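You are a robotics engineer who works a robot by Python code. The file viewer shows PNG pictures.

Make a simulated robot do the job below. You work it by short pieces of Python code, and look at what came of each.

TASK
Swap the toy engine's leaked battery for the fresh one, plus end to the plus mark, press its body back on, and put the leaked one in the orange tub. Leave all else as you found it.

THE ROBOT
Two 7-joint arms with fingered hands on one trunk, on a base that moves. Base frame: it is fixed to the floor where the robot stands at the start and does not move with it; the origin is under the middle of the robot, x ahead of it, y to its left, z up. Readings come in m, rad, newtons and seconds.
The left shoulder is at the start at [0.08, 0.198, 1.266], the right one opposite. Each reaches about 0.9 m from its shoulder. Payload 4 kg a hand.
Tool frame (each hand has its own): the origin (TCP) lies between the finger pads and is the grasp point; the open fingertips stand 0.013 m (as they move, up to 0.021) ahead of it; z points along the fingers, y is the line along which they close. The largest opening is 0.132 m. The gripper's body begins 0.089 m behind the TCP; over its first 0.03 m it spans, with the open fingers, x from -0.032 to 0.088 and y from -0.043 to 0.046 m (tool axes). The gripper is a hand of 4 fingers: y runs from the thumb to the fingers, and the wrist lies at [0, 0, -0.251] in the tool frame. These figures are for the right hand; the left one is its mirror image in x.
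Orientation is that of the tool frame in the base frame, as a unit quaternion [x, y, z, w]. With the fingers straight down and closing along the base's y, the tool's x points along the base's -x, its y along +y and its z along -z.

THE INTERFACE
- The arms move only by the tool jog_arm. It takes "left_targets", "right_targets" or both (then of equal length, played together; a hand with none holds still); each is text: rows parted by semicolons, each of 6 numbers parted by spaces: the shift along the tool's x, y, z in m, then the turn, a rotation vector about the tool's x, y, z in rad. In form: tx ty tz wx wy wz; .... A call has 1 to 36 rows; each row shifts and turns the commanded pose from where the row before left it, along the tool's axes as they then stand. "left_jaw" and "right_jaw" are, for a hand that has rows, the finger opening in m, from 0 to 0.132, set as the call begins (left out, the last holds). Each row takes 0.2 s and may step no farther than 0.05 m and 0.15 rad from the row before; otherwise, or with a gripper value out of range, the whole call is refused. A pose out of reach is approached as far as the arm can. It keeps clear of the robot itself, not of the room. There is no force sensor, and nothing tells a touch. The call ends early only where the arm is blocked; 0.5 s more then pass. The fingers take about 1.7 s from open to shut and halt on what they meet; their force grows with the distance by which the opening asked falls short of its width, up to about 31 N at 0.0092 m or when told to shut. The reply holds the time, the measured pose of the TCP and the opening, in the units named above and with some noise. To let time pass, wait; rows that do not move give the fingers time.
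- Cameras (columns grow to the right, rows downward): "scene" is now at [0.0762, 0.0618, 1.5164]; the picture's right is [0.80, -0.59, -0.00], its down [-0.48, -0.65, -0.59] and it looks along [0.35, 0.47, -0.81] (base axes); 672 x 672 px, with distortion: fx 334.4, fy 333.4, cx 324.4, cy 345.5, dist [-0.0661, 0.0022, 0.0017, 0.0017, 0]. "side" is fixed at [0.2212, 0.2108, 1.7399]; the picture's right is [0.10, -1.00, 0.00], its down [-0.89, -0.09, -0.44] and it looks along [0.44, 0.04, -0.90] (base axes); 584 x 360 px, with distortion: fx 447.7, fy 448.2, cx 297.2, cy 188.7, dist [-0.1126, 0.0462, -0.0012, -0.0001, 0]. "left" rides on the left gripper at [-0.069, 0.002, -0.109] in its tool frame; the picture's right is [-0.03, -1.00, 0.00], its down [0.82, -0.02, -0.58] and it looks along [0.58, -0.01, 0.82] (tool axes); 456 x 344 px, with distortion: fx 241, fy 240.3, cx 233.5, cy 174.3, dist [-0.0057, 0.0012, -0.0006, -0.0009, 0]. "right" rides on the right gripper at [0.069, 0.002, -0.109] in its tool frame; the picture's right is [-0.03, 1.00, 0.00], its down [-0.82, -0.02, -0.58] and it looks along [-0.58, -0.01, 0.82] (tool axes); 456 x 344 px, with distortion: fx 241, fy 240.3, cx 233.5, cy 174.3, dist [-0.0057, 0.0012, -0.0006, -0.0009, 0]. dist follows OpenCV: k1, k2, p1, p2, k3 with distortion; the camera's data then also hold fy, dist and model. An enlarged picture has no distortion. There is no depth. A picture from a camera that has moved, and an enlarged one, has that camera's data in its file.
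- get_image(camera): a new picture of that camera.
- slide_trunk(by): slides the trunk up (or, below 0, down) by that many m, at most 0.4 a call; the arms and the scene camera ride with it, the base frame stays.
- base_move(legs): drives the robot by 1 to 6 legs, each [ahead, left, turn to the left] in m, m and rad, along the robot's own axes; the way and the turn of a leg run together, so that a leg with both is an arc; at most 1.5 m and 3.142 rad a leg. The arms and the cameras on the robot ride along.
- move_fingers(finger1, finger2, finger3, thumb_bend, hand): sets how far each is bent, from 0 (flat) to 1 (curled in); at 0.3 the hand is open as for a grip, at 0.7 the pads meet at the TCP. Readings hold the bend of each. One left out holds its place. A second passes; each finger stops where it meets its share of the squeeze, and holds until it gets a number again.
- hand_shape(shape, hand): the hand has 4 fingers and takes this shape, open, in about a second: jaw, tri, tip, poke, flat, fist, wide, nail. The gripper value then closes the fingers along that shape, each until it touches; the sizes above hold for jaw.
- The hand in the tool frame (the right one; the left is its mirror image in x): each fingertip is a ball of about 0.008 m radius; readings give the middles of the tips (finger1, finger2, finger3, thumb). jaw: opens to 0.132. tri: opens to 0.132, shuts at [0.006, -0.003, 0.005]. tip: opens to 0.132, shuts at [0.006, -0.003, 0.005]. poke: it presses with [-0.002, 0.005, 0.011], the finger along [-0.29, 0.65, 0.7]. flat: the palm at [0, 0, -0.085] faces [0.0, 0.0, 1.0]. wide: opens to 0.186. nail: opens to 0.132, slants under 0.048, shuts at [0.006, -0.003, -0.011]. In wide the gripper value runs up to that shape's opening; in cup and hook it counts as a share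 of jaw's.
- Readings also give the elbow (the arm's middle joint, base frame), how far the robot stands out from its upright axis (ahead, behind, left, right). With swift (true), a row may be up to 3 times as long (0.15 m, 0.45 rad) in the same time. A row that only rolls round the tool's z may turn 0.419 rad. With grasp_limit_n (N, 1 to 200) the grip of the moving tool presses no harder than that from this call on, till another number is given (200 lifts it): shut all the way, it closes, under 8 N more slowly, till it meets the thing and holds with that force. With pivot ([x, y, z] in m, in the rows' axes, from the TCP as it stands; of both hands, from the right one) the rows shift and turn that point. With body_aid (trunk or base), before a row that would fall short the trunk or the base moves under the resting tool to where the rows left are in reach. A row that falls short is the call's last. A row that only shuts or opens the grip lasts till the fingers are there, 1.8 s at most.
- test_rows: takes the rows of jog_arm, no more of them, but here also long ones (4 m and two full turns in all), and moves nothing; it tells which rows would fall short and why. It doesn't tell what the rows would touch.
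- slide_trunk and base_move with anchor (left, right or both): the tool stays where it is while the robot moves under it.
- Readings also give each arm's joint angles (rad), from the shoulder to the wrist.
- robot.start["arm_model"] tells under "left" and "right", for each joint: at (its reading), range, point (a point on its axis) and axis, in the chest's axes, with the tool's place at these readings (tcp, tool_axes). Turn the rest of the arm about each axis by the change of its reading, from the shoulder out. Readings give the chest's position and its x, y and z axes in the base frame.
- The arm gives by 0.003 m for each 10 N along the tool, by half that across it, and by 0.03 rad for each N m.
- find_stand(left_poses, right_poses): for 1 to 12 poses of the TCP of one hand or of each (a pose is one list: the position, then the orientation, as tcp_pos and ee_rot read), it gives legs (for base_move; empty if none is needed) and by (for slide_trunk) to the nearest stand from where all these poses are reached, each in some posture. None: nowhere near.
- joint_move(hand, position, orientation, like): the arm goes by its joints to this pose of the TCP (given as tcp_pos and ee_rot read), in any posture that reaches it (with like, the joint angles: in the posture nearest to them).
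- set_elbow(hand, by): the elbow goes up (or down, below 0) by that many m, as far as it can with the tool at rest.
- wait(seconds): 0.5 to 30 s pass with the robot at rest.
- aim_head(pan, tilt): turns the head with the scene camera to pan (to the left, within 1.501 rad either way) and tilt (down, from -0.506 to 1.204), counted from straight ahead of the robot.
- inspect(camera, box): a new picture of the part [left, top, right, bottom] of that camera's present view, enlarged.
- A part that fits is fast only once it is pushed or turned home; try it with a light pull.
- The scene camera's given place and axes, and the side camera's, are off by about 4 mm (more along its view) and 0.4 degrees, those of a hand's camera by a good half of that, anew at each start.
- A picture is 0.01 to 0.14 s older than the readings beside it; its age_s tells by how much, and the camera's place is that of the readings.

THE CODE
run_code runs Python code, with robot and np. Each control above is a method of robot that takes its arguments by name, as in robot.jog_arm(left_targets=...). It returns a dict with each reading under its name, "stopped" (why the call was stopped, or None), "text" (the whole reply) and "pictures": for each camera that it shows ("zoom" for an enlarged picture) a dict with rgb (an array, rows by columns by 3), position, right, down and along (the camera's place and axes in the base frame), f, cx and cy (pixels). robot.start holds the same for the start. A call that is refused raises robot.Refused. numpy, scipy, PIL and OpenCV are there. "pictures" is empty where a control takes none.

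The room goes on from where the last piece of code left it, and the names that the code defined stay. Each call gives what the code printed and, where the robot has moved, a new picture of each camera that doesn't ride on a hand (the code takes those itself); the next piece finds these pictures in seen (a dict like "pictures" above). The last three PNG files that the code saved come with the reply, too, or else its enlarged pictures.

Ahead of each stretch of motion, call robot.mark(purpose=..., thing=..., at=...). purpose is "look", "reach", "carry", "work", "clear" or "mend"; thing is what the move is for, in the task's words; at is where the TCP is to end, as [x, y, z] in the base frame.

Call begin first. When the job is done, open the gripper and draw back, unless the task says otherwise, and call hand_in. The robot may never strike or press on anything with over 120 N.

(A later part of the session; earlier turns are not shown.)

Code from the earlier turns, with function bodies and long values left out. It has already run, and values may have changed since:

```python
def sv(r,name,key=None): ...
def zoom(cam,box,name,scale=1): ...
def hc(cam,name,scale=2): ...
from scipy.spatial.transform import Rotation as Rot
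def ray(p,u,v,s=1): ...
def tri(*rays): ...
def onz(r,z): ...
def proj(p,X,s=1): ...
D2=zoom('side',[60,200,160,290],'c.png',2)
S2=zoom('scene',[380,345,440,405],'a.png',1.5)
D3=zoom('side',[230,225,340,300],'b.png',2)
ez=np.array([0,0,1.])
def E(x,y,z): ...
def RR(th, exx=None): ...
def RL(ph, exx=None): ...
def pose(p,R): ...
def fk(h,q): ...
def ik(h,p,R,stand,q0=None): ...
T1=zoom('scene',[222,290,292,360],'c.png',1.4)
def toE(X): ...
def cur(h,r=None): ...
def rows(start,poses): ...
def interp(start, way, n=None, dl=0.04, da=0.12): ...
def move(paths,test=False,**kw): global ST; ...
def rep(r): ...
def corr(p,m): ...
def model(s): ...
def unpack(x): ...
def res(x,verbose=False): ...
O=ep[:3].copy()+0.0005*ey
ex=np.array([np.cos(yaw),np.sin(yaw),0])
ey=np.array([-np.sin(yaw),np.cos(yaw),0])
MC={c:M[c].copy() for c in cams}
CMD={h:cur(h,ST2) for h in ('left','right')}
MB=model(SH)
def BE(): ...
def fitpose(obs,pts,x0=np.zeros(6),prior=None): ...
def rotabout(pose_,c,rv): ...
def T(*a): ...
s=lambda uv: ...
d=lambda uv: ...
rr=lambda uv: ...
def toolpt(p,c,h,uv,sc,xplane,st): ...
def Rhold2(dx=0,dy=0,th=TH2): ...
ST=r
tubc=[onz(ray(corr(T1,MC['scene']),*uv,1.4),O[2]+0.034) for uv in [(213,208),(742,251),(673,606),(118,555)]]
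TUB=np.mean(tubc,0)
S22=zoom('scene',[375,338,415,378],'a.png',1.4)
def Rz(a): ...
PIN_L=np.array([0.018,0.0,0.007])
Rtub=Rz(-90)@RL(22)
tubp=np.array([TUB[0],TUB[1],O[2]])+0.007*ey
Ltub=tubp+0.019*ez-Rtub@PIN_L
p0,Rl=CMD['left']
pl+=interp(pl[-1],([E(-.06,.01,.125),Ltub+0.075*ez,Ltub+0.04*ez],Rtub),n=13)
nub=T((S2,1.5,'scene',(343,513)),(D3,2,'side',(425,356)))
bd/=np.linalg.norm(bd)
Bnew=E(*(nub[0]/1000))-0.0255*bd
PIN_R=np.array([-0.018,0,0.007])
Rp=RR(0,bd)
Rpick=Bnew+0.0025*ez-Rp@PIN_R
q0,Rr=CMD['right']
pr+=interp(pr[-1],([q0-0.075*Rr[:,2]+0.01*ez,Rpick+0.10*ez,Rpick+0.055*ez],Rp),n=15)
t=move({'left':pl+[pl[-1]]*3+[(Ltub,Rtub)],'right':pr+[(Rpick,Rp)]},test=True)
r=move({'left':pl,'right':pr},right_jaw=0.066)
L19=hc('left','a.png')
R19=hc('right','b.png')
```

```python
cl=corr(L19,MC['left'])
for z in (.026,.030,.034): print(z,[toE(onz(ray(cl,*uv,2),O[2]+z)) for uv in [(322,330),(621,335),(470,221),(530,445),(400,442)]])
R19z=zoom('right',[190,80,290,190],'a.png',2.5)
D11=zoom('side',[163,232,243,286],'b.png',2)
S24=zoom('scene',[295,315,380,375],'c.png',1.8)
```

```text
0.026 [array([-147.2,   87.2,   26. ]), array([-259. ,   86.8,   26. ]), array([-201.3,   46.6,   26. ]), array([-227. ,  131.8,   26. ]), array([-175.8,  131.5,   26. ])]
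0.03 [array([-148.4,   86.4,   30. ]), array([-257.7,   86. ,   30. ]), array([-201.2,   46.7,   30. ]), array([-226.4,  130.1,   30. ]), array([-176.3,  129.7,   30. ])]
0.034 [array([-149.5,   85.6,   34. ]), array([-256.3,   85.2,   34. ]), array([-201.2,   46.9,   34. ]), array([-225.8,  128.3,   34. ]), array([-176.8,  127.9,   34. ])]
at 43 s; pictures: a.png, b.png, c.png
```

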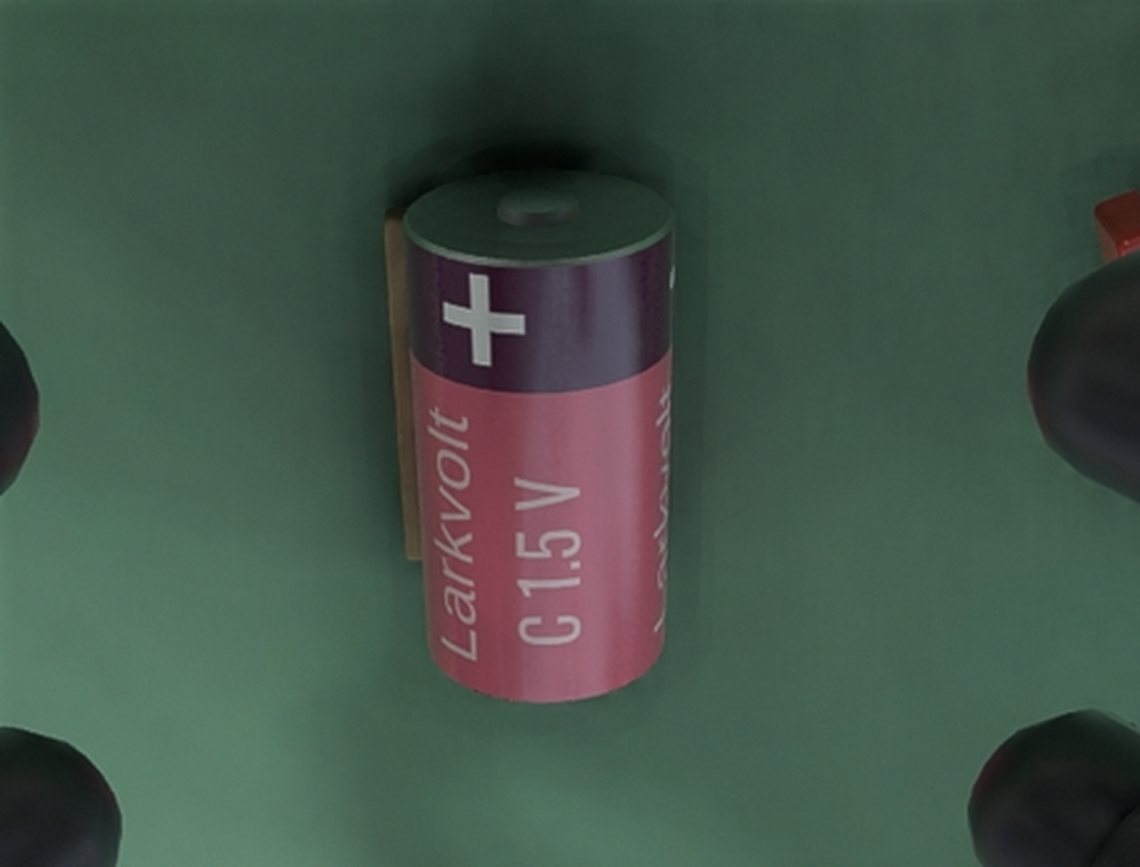

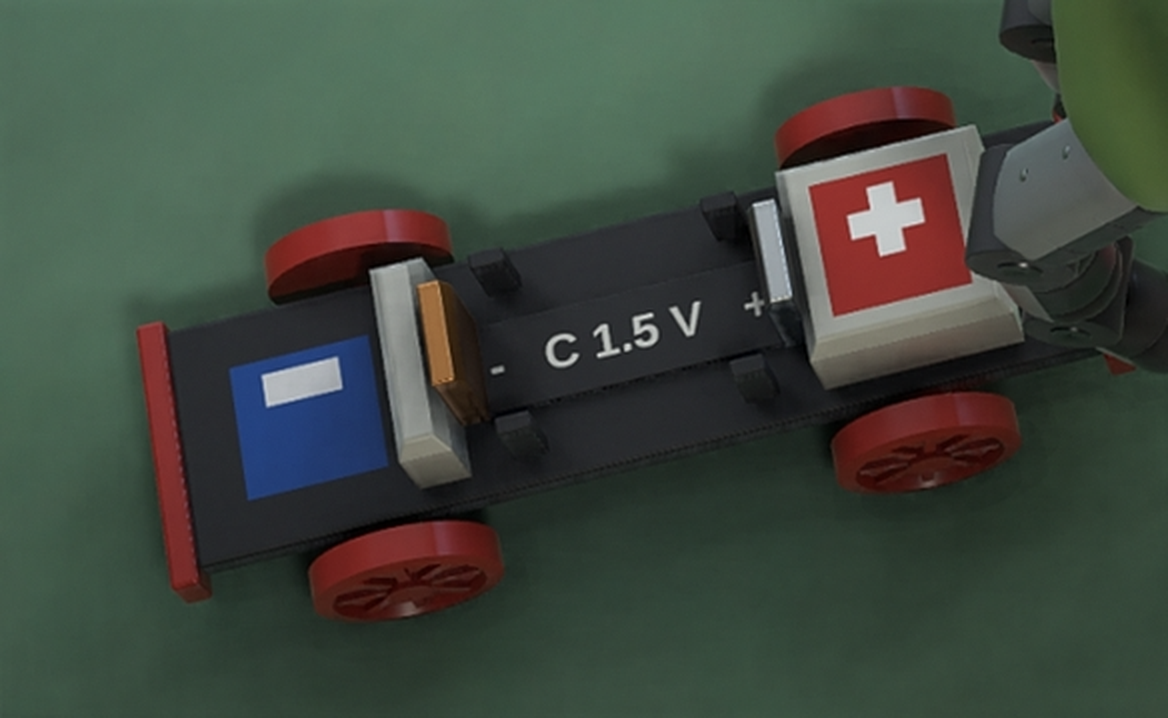

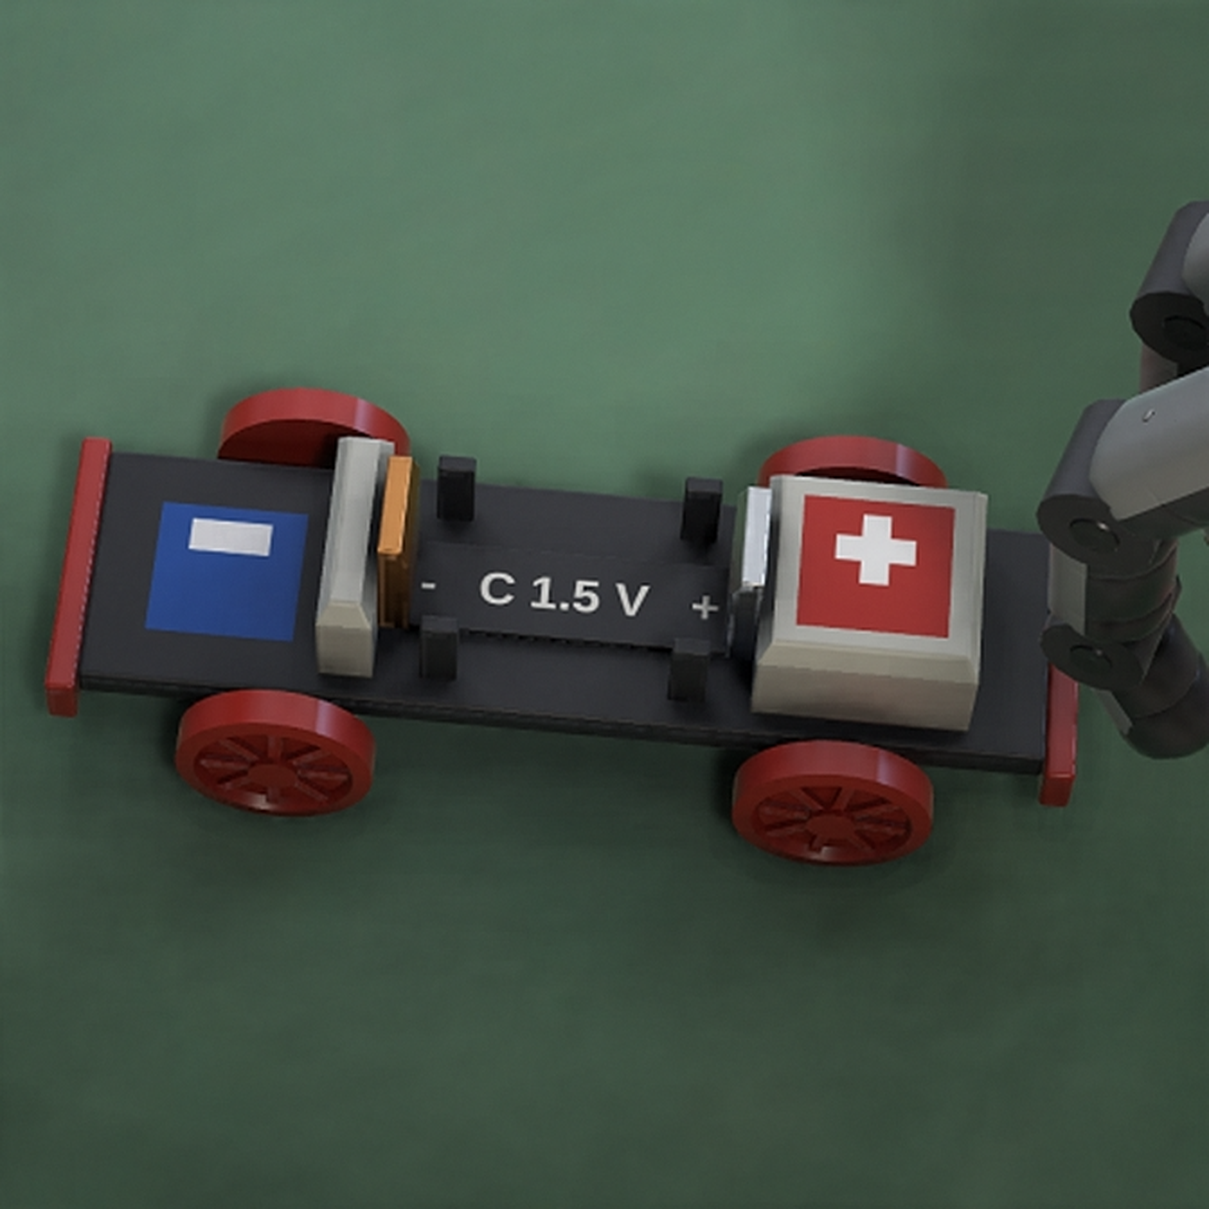

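```python
s=lambda uv:(S24,1.8,'scene',uv);d=lambda uv:(D11,2,'side',uv);rr=lambda uv:(R19,2,'right',uv)
CH2={}
for k,a in {'red FF':[s((953,507)),d((947,154))],'red NF':[s((949,637)),d((971,281))],'red FR':[s((804,495)),d((808,186))],'red NR':[s((796,625)),d((835,316))],
 'block bot NF':[s((970,730)),d((1024,342))],'block bot NR':[s((751,711)),d((828,390))],'plate top near front':[s((763,588)),d((790,298))],'plate top far front':[s((770,489)),d((775,199))],
 'plate top near rear':[s((742,586)),d((772,302))],'plate top far rear':[s((749,488)),d((753,204))],
 'copper top far rear':[s((389,457)),d((419,285))],'copper top far front':[s((413,458)),d((440,281))],'copper top near rear':[s((377,553)),d((432,383))],'copper top near front':[s((402,555)),d((453,379))],'copper bot near front':[s((409,627)),d((488,419))],
 'wall bot NF':[s((372,676)),d((470,477))],'wall bot NR':[s((319,672)),d((423,489))],'blue FR':[s((161,502)),d((229,368))],'blue NR':[s((146,628)),d((249,499))],'blue FF':[s((308,515)),d((367,335))],'blue NF':[s((293,640)),d((387,466))],
 'plus':[s((705,607)),d((756,304))],'minus':[s((428,585)),d((498,369))],'post RF top':[s((457,463)),d((487,257))],'post FF top':[s((704,484)),d((718,199))],'post RN top':[s((440,624)),d((513,419))],'post FN top':[s((690,646)),d((748,363))],
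 'hub rear':[s((270,776)),d((410,593))],'hub front':[s((831,826)),d((929,464))]}.items():
    CH2[k],e=T(*a);print(k,CH2[k],e)
cr=corr(R19z,MC['right'])
zb=O[2]+0.013
a=onz(ray(cr,540,214,2.5),zb);b=onz(ray(cr,547,703,2.5),zb+0.013);l1=onz(ray(cr,404,222,2.5),zb);l2=onz(ray(cr,676,218,2.5),zb);l3=onz(ray(cr,428,655,2.5),zb);l4=onz(ray(cr,665,652,2.5),zb);c_=onz(ray(cr,540,263,2.5),zb+0.013)
print('front face centre',a,'front top',c_,'rear top',b,'widths',np.linalg.norm(l1-l2),np.linalg.norm(l3-l4),(l1+l2)/2,(l3+l4)/2)
print('plus',T((R19z,2.5,'right',(483,321)),(S22,1.4,'scene',(483,570)),(D3,2,'side',(445,319))))
pt,Rt=cur('right');print(proj(cr,[pt+Rt@np.array(t) for t in ST['right_fingertips']],2.5))
```

```text
red FF [77.  12.3 41.2] [0.5 0.5]
red NF [ 76.9 -11.3  41. ] [0. 0.]
red FR [53.  13.  40.4] [0.2 0.2]
red NR [ 53.  -10.7  39.5] [0.3 0.3]
block bot NF [ 82.3 -18.2  23.6] [0.1 0.1]
block bot NR [ 47.6 -16.8  21.1] [0.5 0.5]
plate top near front [47.  -8.  45.9] [0.1 0.1]
plate top far front [47.5 10.3 45.7] [0.4 0.4]
plate top near rear [43.8 -7.6 45.2] [0.2 0.2]
plate top far rear [43.9 10.1 46. ] [0.2 0.2]
copper top far rear [-13.7  11.1  44.9] [0.4 0.4]
copper top far front [-9.8 10.2 46.8] [0.3 0.3]
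copper top near rear [-14.1  -6.4  44.4] [0.1 0.1]
copper top near front [-10.2  -7.3  46.2] [0. 0.]
copper bot near front [-8.9 -8.3 24.9] [0. 0.]
wall bot NF [-14.  -16.8  22.8] [0.2 0.2]
wall bot NR [-22.5 -16.2  21.5] [0.4 0.4]
blue FR [-51.9  14.3  19.8] [0.4 0.4]
blue NR [-51.6  -9.9  20.3] [0.2 0.2]
blue FF [-27.5  13.5  21. ] [0.2 0.2]
blue NF [-27.5 -11.   22.3] [0.1 0.1]
plus [38.8  0.7 23.2] [0.2 0.2]
minus [-6.4  1.1 22.5] [0.3 0.3]
post RF top [-3.1 16.4 36.1] [0.4 0.4]
post FF top [37.  16.7 35.2] [0.3 0.3]
post RN top [ -3.5 -12.5  34.2] [0.1 0.1]
post FN top [ 36.7 -13.2  34.5] [0.3 0.3]
hub rear [-29.3 -30.1  10.5] [0.3 0.3]
hub front [ 61.5 -31.7  12.4] [0.1 0.1]
front face centre [0.5077 0.3053 0.7637] front top [0.5075 0.3052 0.7767] rear top [0.5551 0.3058 0.7767] widths 0.02587070219558981 0.026123606155942707 [0.5083 0.3053 0.7637] [0.5574 0.3058 0.7637]
plus (array([156.5, -37.6,  20.3]), array([0.3, 0.1, 0.3]))
[[1174.4465  385.4571]
 [1083.365   815.1424]
 [  43.0283  825.0142]
 [ -59.379   404.4709]]
at 43 s; pictures: none, as the robot has not moved
```

```python
p0,Rl=CMD['left']
pe=p0+0.005*ey-0.001*ex-0.0415*ez
pl=[(p0+0.004*ey-0.001*ex-0.014*ez,Rl),(pe+0.014*ez,Rl),(pe+0.005*ez,Rl),(pe,Rl)]
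offR=cur('right')[0]-CMD['right'][0];print(offR)
Bnew=np.array([0.5315,0.3056,O[2]+0.012]);bd=np.array([-1,-0.0105,0.]);bd/=np.linalg.norm(bd)
Rp=RR(0,bd);Rpick=Bnew+0.002*ez-Rp@PIN_R-0.7*offR
q0=CMD['right'][0]
pr=[(Rpick+z*ez,Rp) for z in (0.045,0.028,0.010,0.0)]
robot.mark(purpose='carry',thing='leaked battery',at=[float(v) for v in pe])
r=move({'left':pl,'right':pr},right_jaw=0.046)
print(r['right_fingertips'])
L20=hc('left','a.png');R20=hc('right','b.png');S25=zoom('scene',[222,270,292,335],'c.png',1.4)
```

```text
[ 0.0008  0.0018 -0.0002]
left [-200.7   81.7   31.5] cmd [-202.1   83.9   30.7] rot err [-0.32 -0.22  0.15] gap 0.0622 q [0.07, 0.658, 0.616, 0.307, 2.072, 2.583, 0.459]
right [152.5 -37.5  22.1] cmd [151.5 -38.1  21.2] rot err [ 0.03 -0.25  0.2 ] gap 0.0433 q [-0.218, -0.339, 1.054, 1.269, 2.054, 2.62, 1.044]
t 44.5 chest [0.0534, 0.2611, 1.1977]
[[0.019, 0.0266, 0.0043], [-0.0184, 0.0279, 0.0032], [-0.0181, -0.0279, 0.0048], [0.0172, -0.0289, 0.004]]
at 44 s; pictures: scene, side, a.png, b.png, c.png
```

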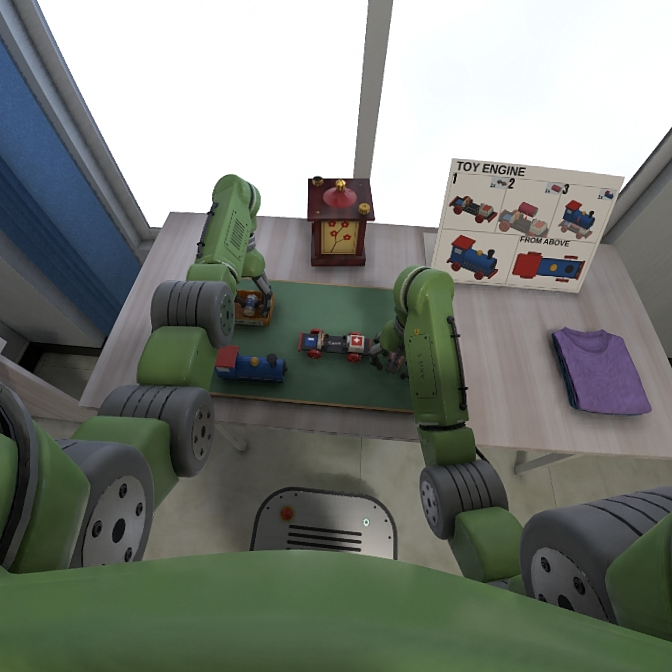

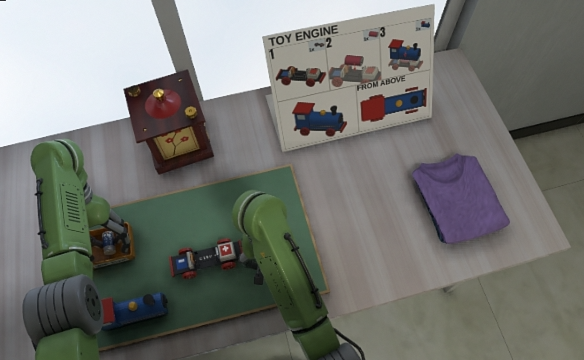

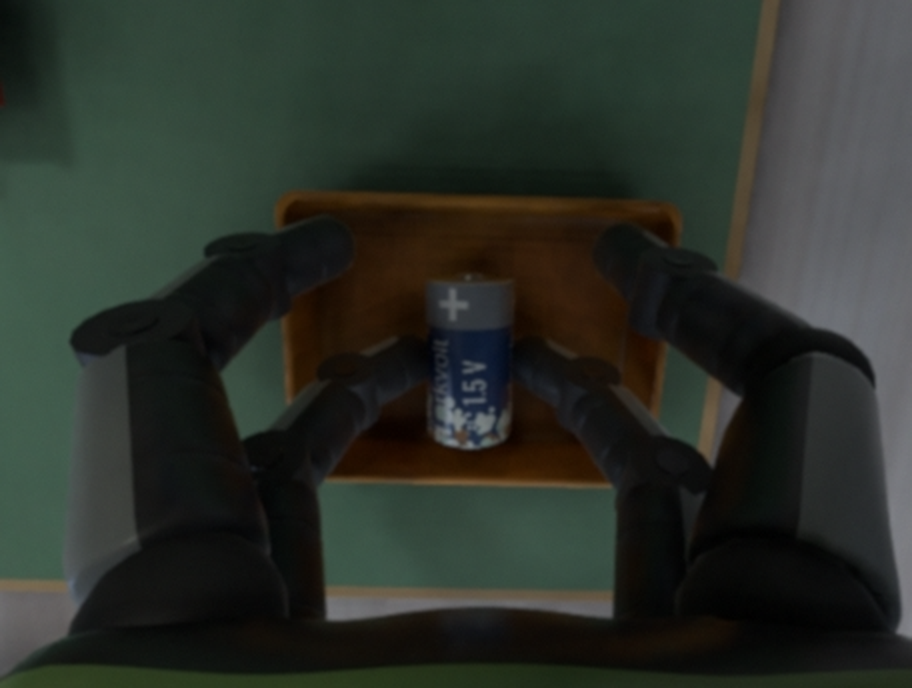

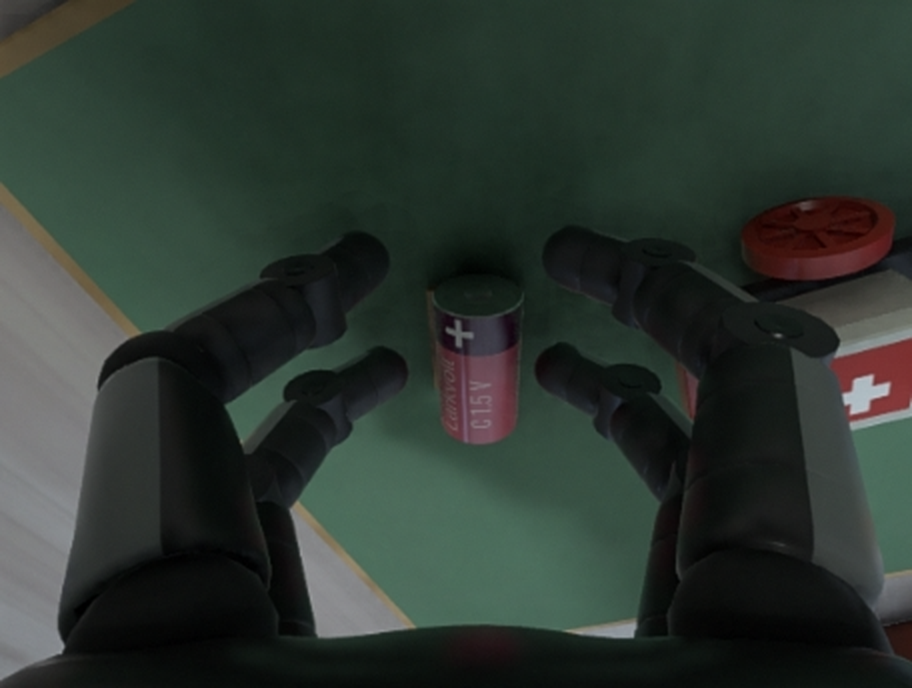

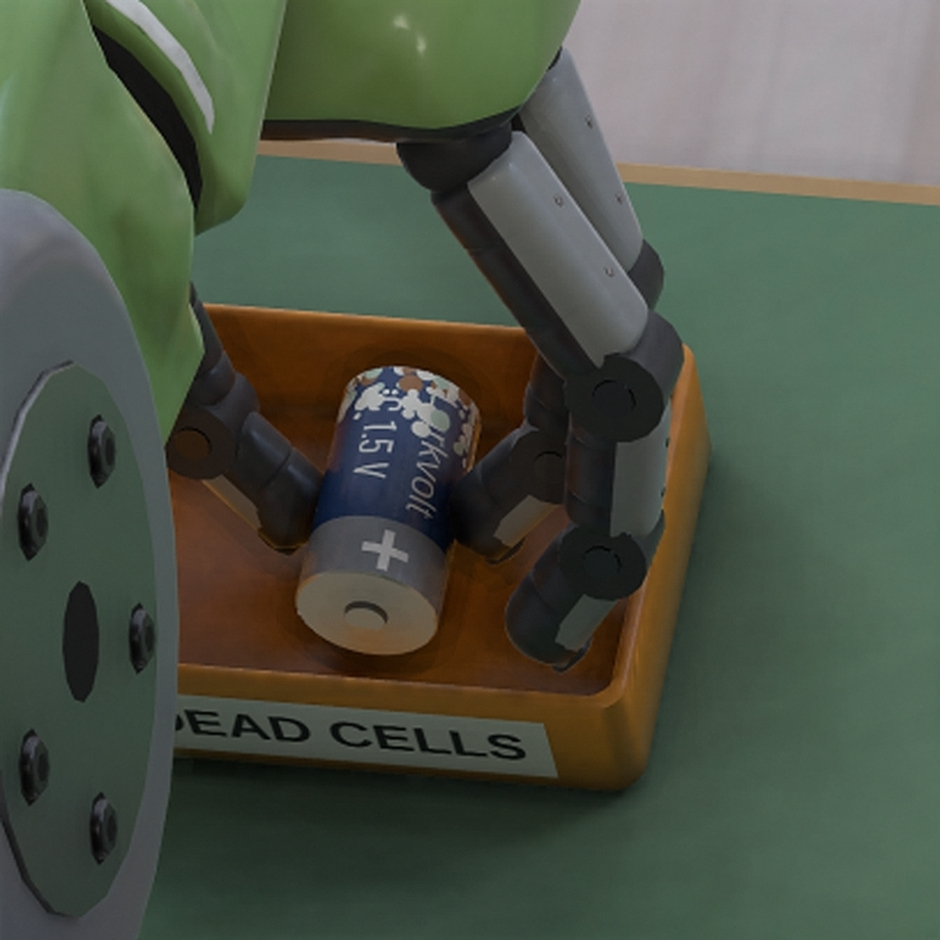

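```python
robot.mark(purpose='clear',thing='leaked battery',at=[float(v) for v in CMD['left'][0]+0.06*ez])
r=robot.move_fingers(finger2=0.565,finger3=0.565,hand='left');ST=r;rep(r);print(r['left_fingertips'],r['right_fingertips'])
L21=hc('left','a.png')
R21z=zoom('right',[175,105,305,235],'b.png',2.5)
S26=zoom('scene',[360,325,420,385],'c.png',1.4)
```

```text
left [-200.6   81.7   31.8] cmd [-202.1   83.9   30.7] rot err [-0.21 -0.26  0.05] gap 0.0622 q [0.07, 0.656, 0.618, 0.307, 2.072, 2.583, 0.459]
right [150.7 -37.5  20.9] cmd [151.5 -38.1  21.2] rot err [ 0.03 -0.25  0.2 ] gap 0.0456 q [-0.218, -0.337, 1.051, 1.271, 2.058, 2.618, 1.045]
t 45.4 chest [0.0532, 0.261, 1.1977]
[[-0.0182, 0.0389, 0.0047], [0.0179, 0.0308, 0.0064], [0.0184, -0.0311, 0.0054], [-0.0189, -0.0387, 0.0049]] [[0.0181, 0.0297, 0.0054], [-0.0185, 0.03, 0.0047], [-0.0181, -0.0304, 0.0048], [0.018, -0.0307, 0.0052]]
at 46 s; pictures: scene, side, a.png, b.png, c.png
```

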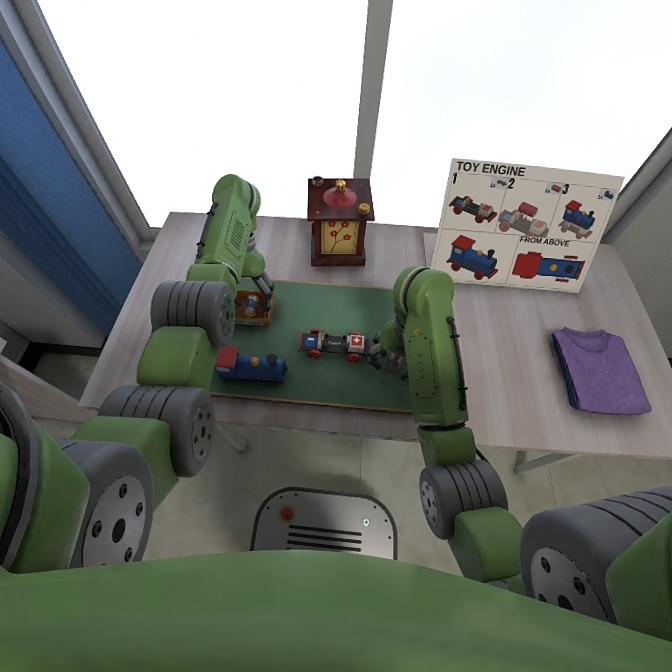

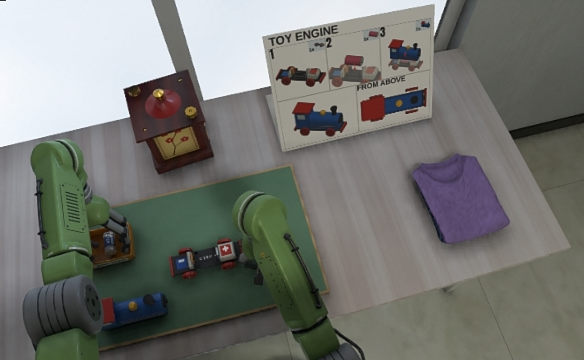

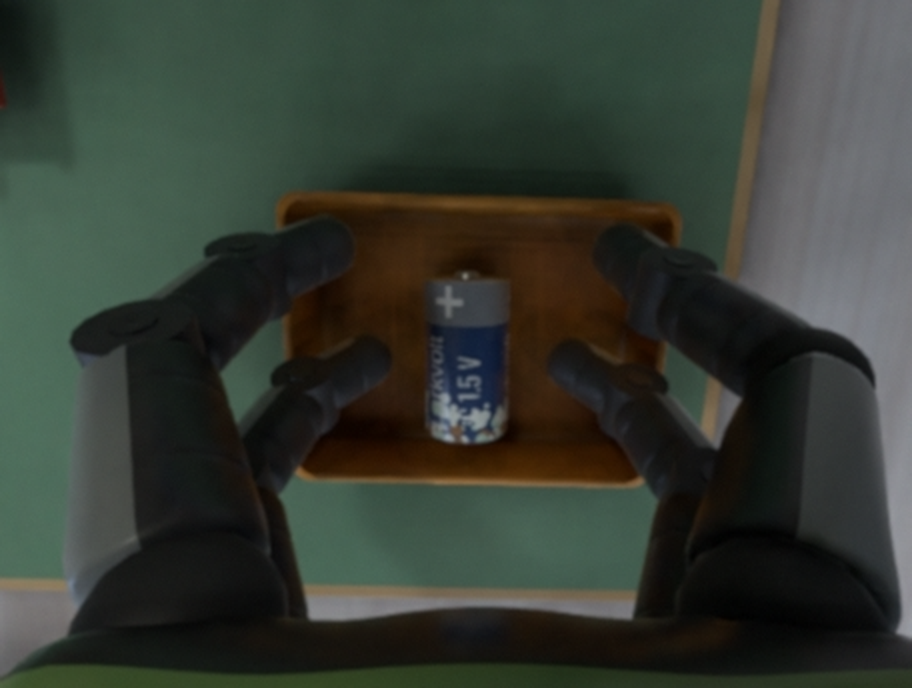

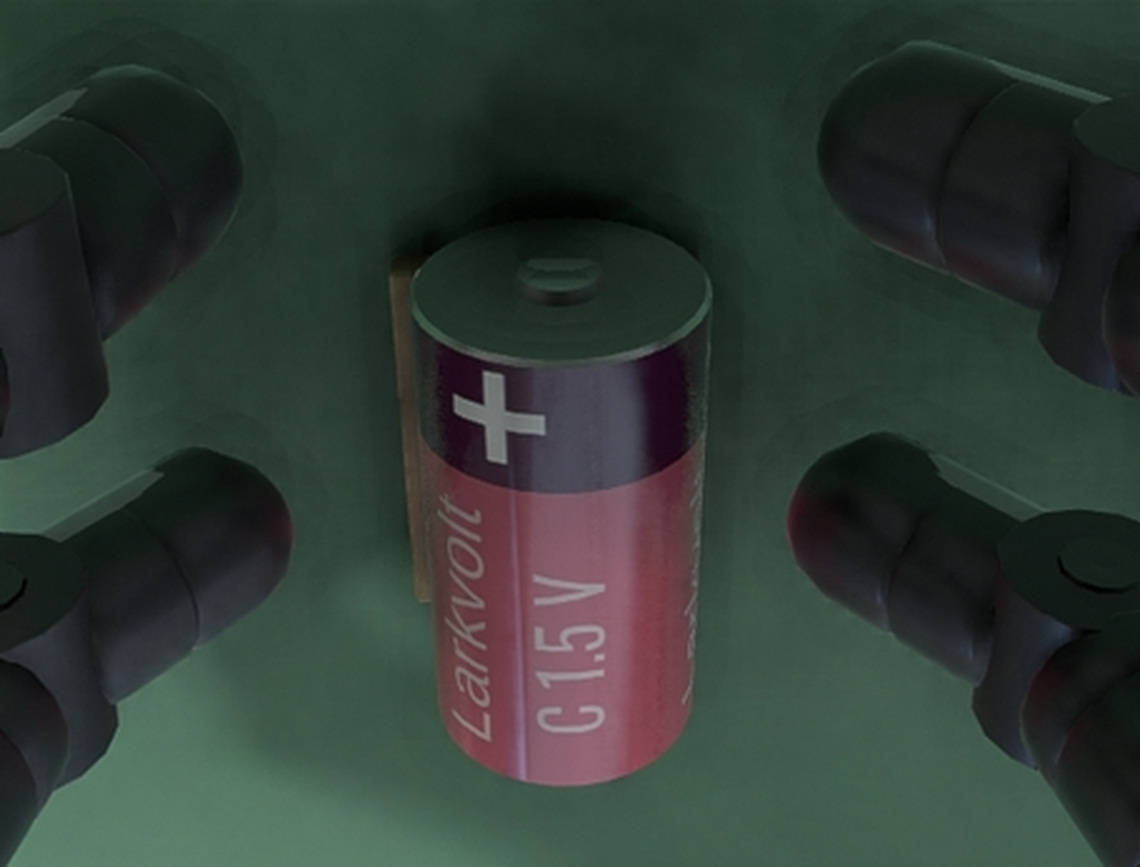

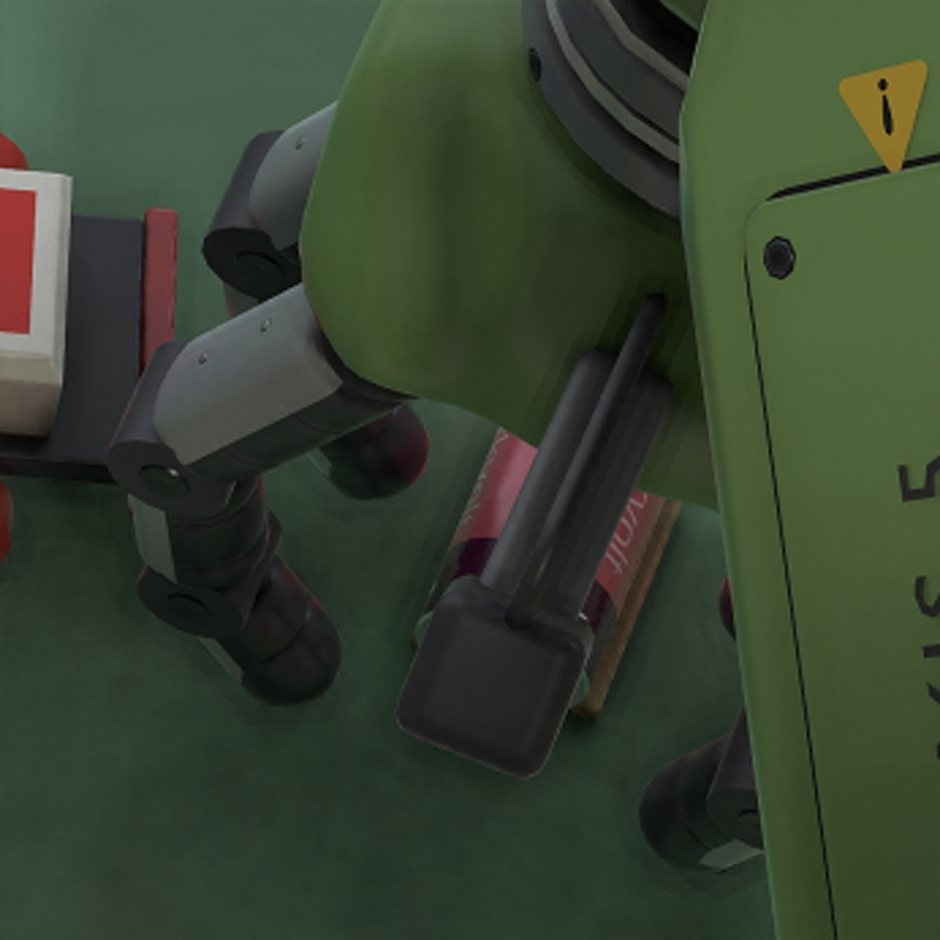

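```python
S27=zoom('scene',[205,335,295,395],'a.png',1.6)
D12=zoom('side',[92,280,182,340],'b.png',2)
Rlb=RL(10)
Lbody=E(-.1526-.032,-.0773,.0295)
p0,Rl=CMD['left']
pl=[(p0+0.02*ez,Rl),(p0+0.045*ez,Rl)]
pl+=interp(pl[-1],([p0+0.085*ez-0.02*ey,Lbody+0.08*ez+0.05*ey,Lbody+0.072*ez],Rlb),n=12)
print([toE(p) for p,_ in pl])
t=move({'left':pl+[(Lbody,Rlb)]},test=True);print(t['text'])
```

```text
[array([-202.1,   83.9,   50.7]), array([-202.1,   83.9,   75.7]), array([-201.5,   75.2,   87. ]), array([-200.2,   63.4,   95. ]), array([-198.4,   50.2,  100.3]), array([-196.4,   36.4,  103.8]), array([-194.4,   22.3,  105.9]), array([-192.5,    8.1,  107. ]), array([-190.6,   -6.1,  107.4]), array([-188.8,  -20.4,  107.2]), array([-187.3,  -34.6,  106.4]), array([-185.9,  -48.9,  105.2]), array([-185. ,  -63.1,  103.6]), array([-184.6,  -77.3,  101.5])]
left hand would fall short: row 10, 11, 12, 13, 14 (row 10: joint 3, 6 at its end (1 is at the shoulder); short by 0.008 m and 0.052 rad; another posture of the arm reaches the last pose; with body_aid the robot looks for a place from which the rows are in reach)
left fingertips at the last pose, as now bent (base frame): [[0.398, 0.599, 0.78], [0.378, 0.629, 0.773], [0.32, 0.608, 0.773], [0.326, 0.571, 0.781]]
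at 46 s; pictures: scene, side, a.png, b.png
```

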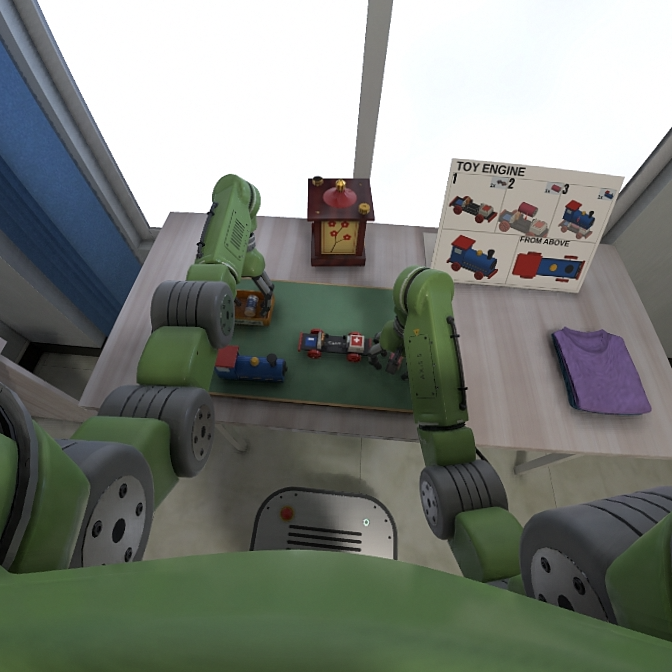

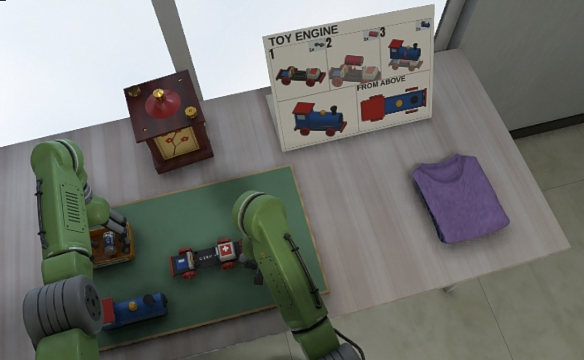

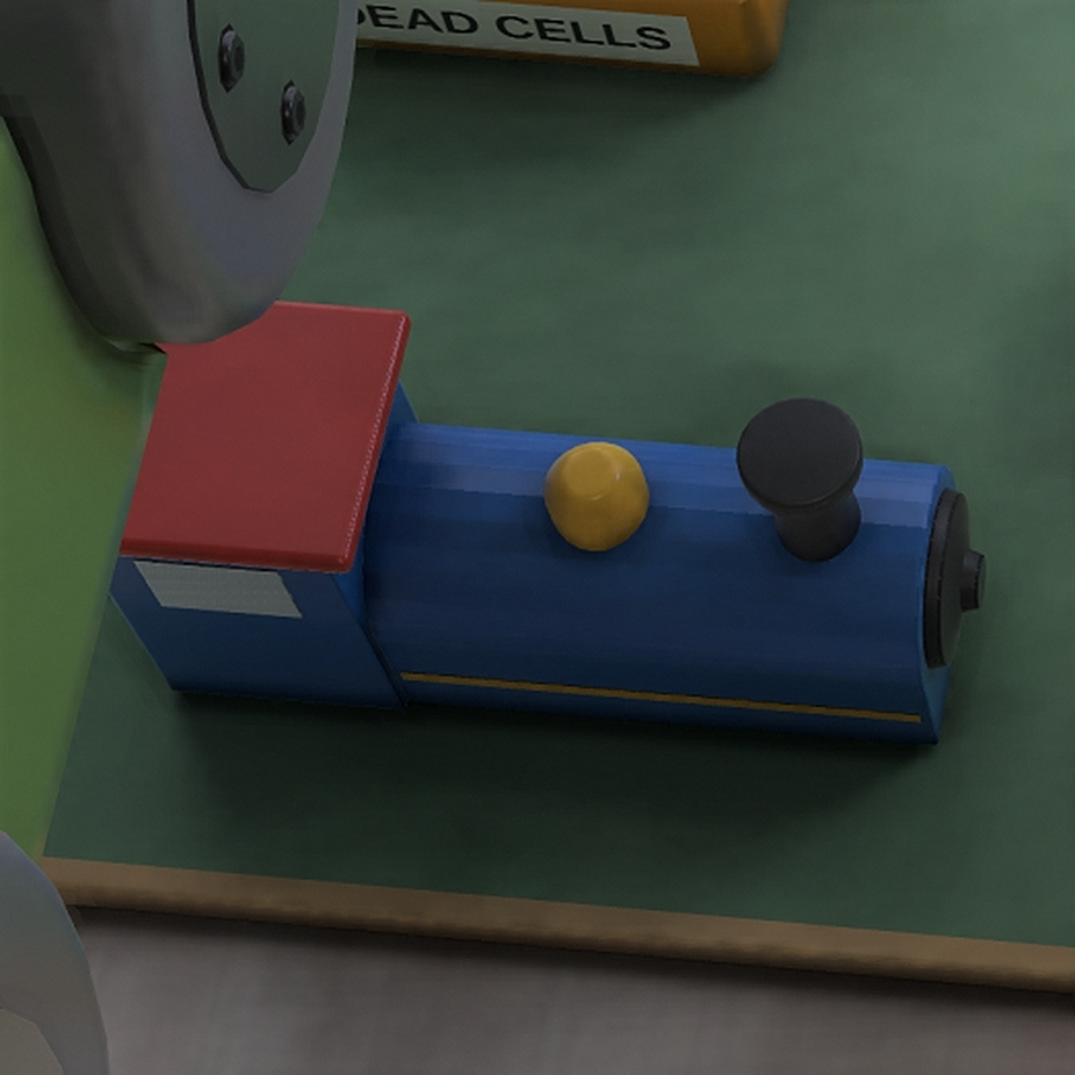

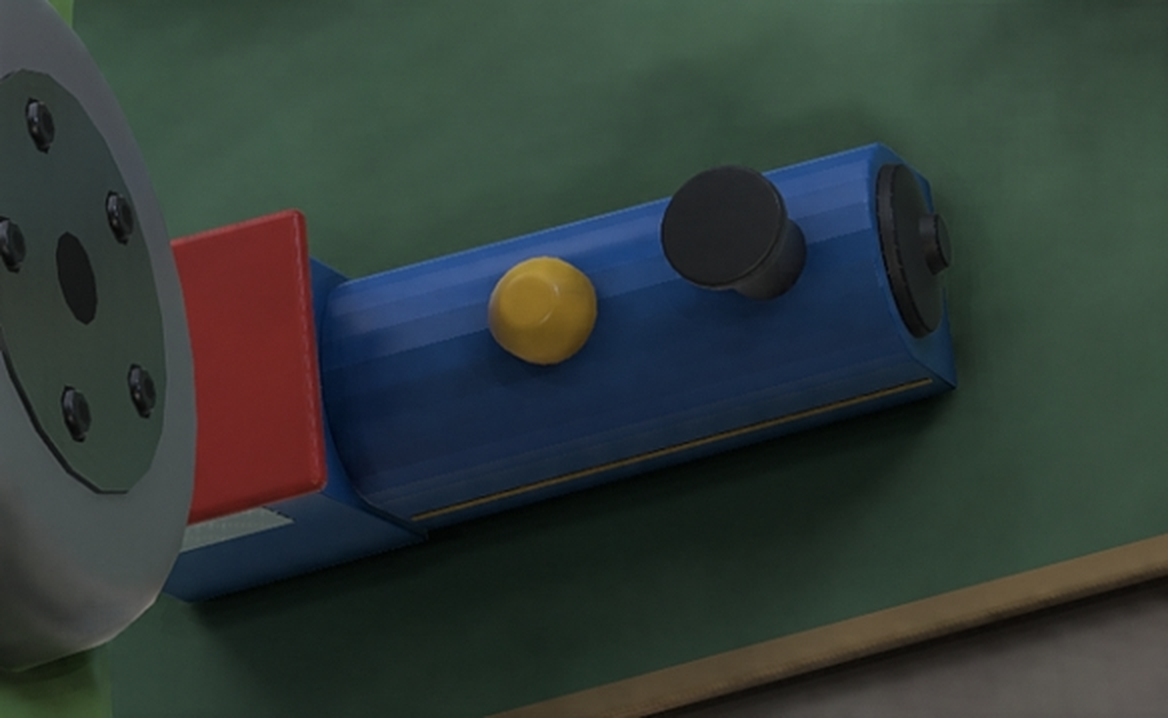

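```python
ob=[(S27,1.6,'scene',k,v) for k,v in {'chim':(799,452),'dome':(591,475),'cab bottom rear':(173,689),'cab bottom front':(405,708),'boiler bot front':(936,743),'stripe front':(920,718),'stripe rear':(402,676),'win bl':(163,605),'win br':(301,618),'roof far front':(408,313),'roof near front':(346,560)}.items()]
ob+=[(D12,2,'side',k,v) for k,v in {'chim':(723,228),'dome':(528,296),'cab bottom rear':(192,601),'cab bottom front':(427,536),'boiler bot front':(956,386),'stripe front':(931,379),'stripe rear':(414,518),'win br':(293,520),'roof far front':(300,209),'roof near front':(321,483)}.items()]
xbody=fitpose(ob,MB,x0=np.array([-152,-77,-23,0,0,0.]))
q0,Rp=CMD['right']
robot.mark(purpose='reach',thing='fresh battery',at=[float(v) for v in q0])
r=move({'right':[(q0+0.002*Rp[:,1],Rp)]})
r=robot.move_fingers(finger2=0.72,finger3=0.72,hand='right');ST=r;rep(r);print(r['right_fingertips'],r['right_bend'])
R22z=zoom('right',[175,105,305,235],'b.png',2.5)
```

```text
pose mm/deg [-152.08  -75.68  -25.65   -0.01    0.22    0.16] res [ 0.   0.3 -0.2 -0.2  0.2 -0.1  0.6  0.   0.3  0.2  0.2  0.   0.5 -0.3
  0.7  0.   1.  -0.2  0.7  0.1  0.7  0.6 -0.7 -0.4 -0.5  0.9 -1.3  0.3
 -0.2  0.5 -0.4  0.3 -0.6 -0.1 -0.5 -0.3  0.5 -0.1 -0.5  0.1 -0.1 -0.1]
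left [-200.7   81.7   31.7] cmd [-202.1   83.9   30.7] rot err [-0.3  -0.13  0.02] gap 0.0622 q [0.07, 0.656, 0.618, 0.307, 2.072, 2.583, 0.459]
right [148.5 -37.6  21.5] cmd [149.7 -37.4  21.2] rot err [ 0.03 -0.25  0.2 ] gap 0.0456 q [-0.223, -0.33, 1.049, 1.264, 2.054, 2.62, 1.047]
t 46.3 chest [0.0532, 0.261, 1.1977]
left [-200.7   81.5   31.8] cmd [-202.1   83.9   30.7] rot err [-0.3  -0.13  0.02] gap 0.0622 q [0.07, 0.656, 0.618, 0.307, 2.072, 2.583, 0.459]
right [150.8 -36.1  22.8] cmd [149.7 -37.4  21.2] rot err [ 0.13 -0.29  0.2 ] gap 0.046 q [-0.223, -0.332, 1.051, 1.265, 2.054, 2.62, 1.047]
t 47.3 chest [0.0529, 0.2609, 1.1978]
[[0.0181, 0.0297, 0.0054], [-0.0181, 0.0173, 0.0079], [-0.0183, -0.0183, 0.0068], [0.018, -0.0307, 0.0052]] [0.56, 0.64, 0.63, 0.56]
at 47 s; pictures: scene, side, b.png
```

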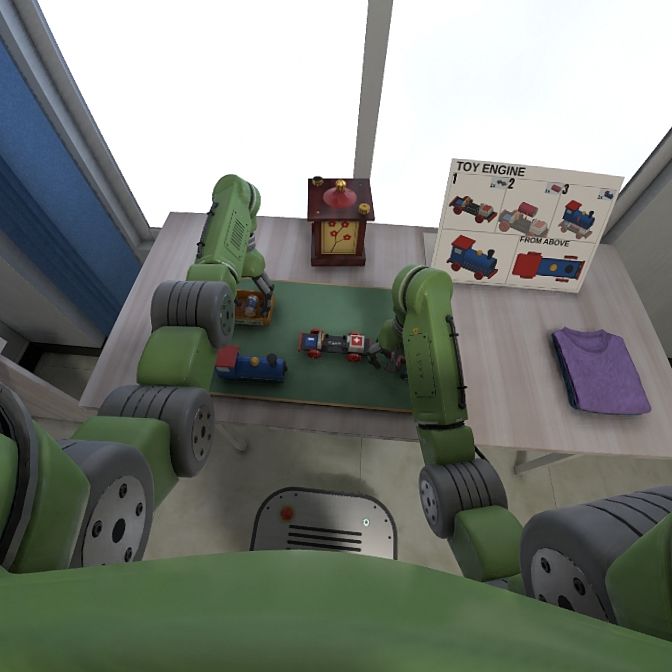

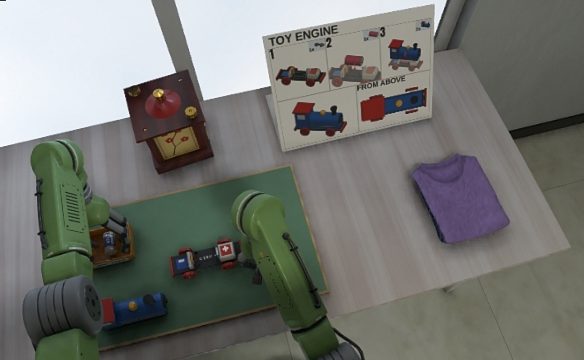

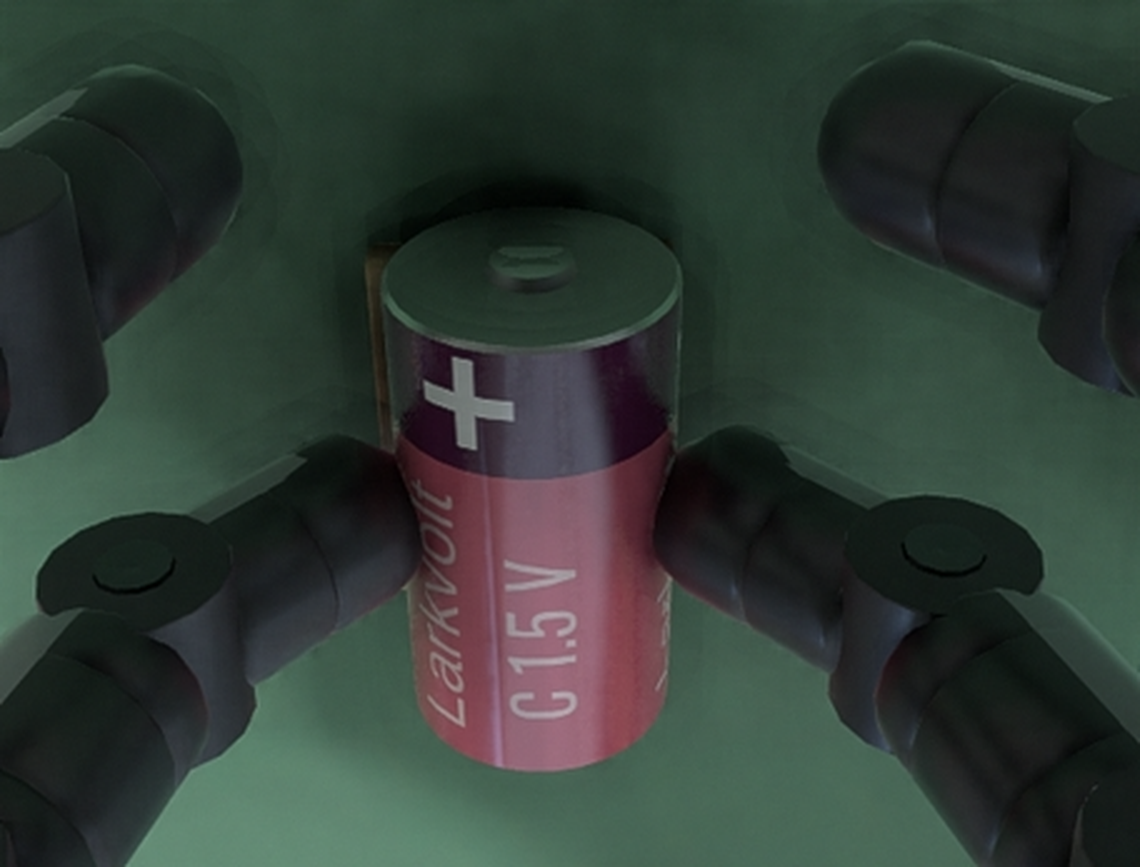

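```python
q0,Rp=CMD['right']
robot.mark(purpose='carry',thing='fresh battery',at=[float(v) for v in E(.0345,.0016,.048)])
r=move({'right':[(q0+0.004*ez,Rp),(q0+0.009*ez,Rp)],'left':[(CMD['left'][0]+0.004*ez,CMD['left'][1]),(CMD['left'][0]+0.009*ez,CMD['left'][1])]})
print(r['right_fingertips'])
R23z=zoom('right',[175,105,305,235],'b.png',2.5)
```

```text
left [-200.9   82.    40.8] cmd [-202.1   83.9   39.7] rot err [-0.21 -0.26  0.05] gap 0.0622 q [0.07, 0.656, 0.651, 0.284, 2.053, 2.604, 0.44]
right [149.9 -36.   29.6] cmd [149.7 -37.4  30.2] rot err [ 0.03 -0.25  0.32] gap 0.046 q [-0.223, -0.339, 1.084, 1.25, 2.032, 2.648, 1.025]
t 48.1 chest [0.0532, 0.2609, 1.1977]
[[0.0181, 0.0297, 0.0054], [-0.0181, 0.0173, 0.0079], [-0.0183, -0.0183, 0.0068], [0.018, -0.0307, 0.0052]]
at 48 s; pictures: scene, side, b.png
```

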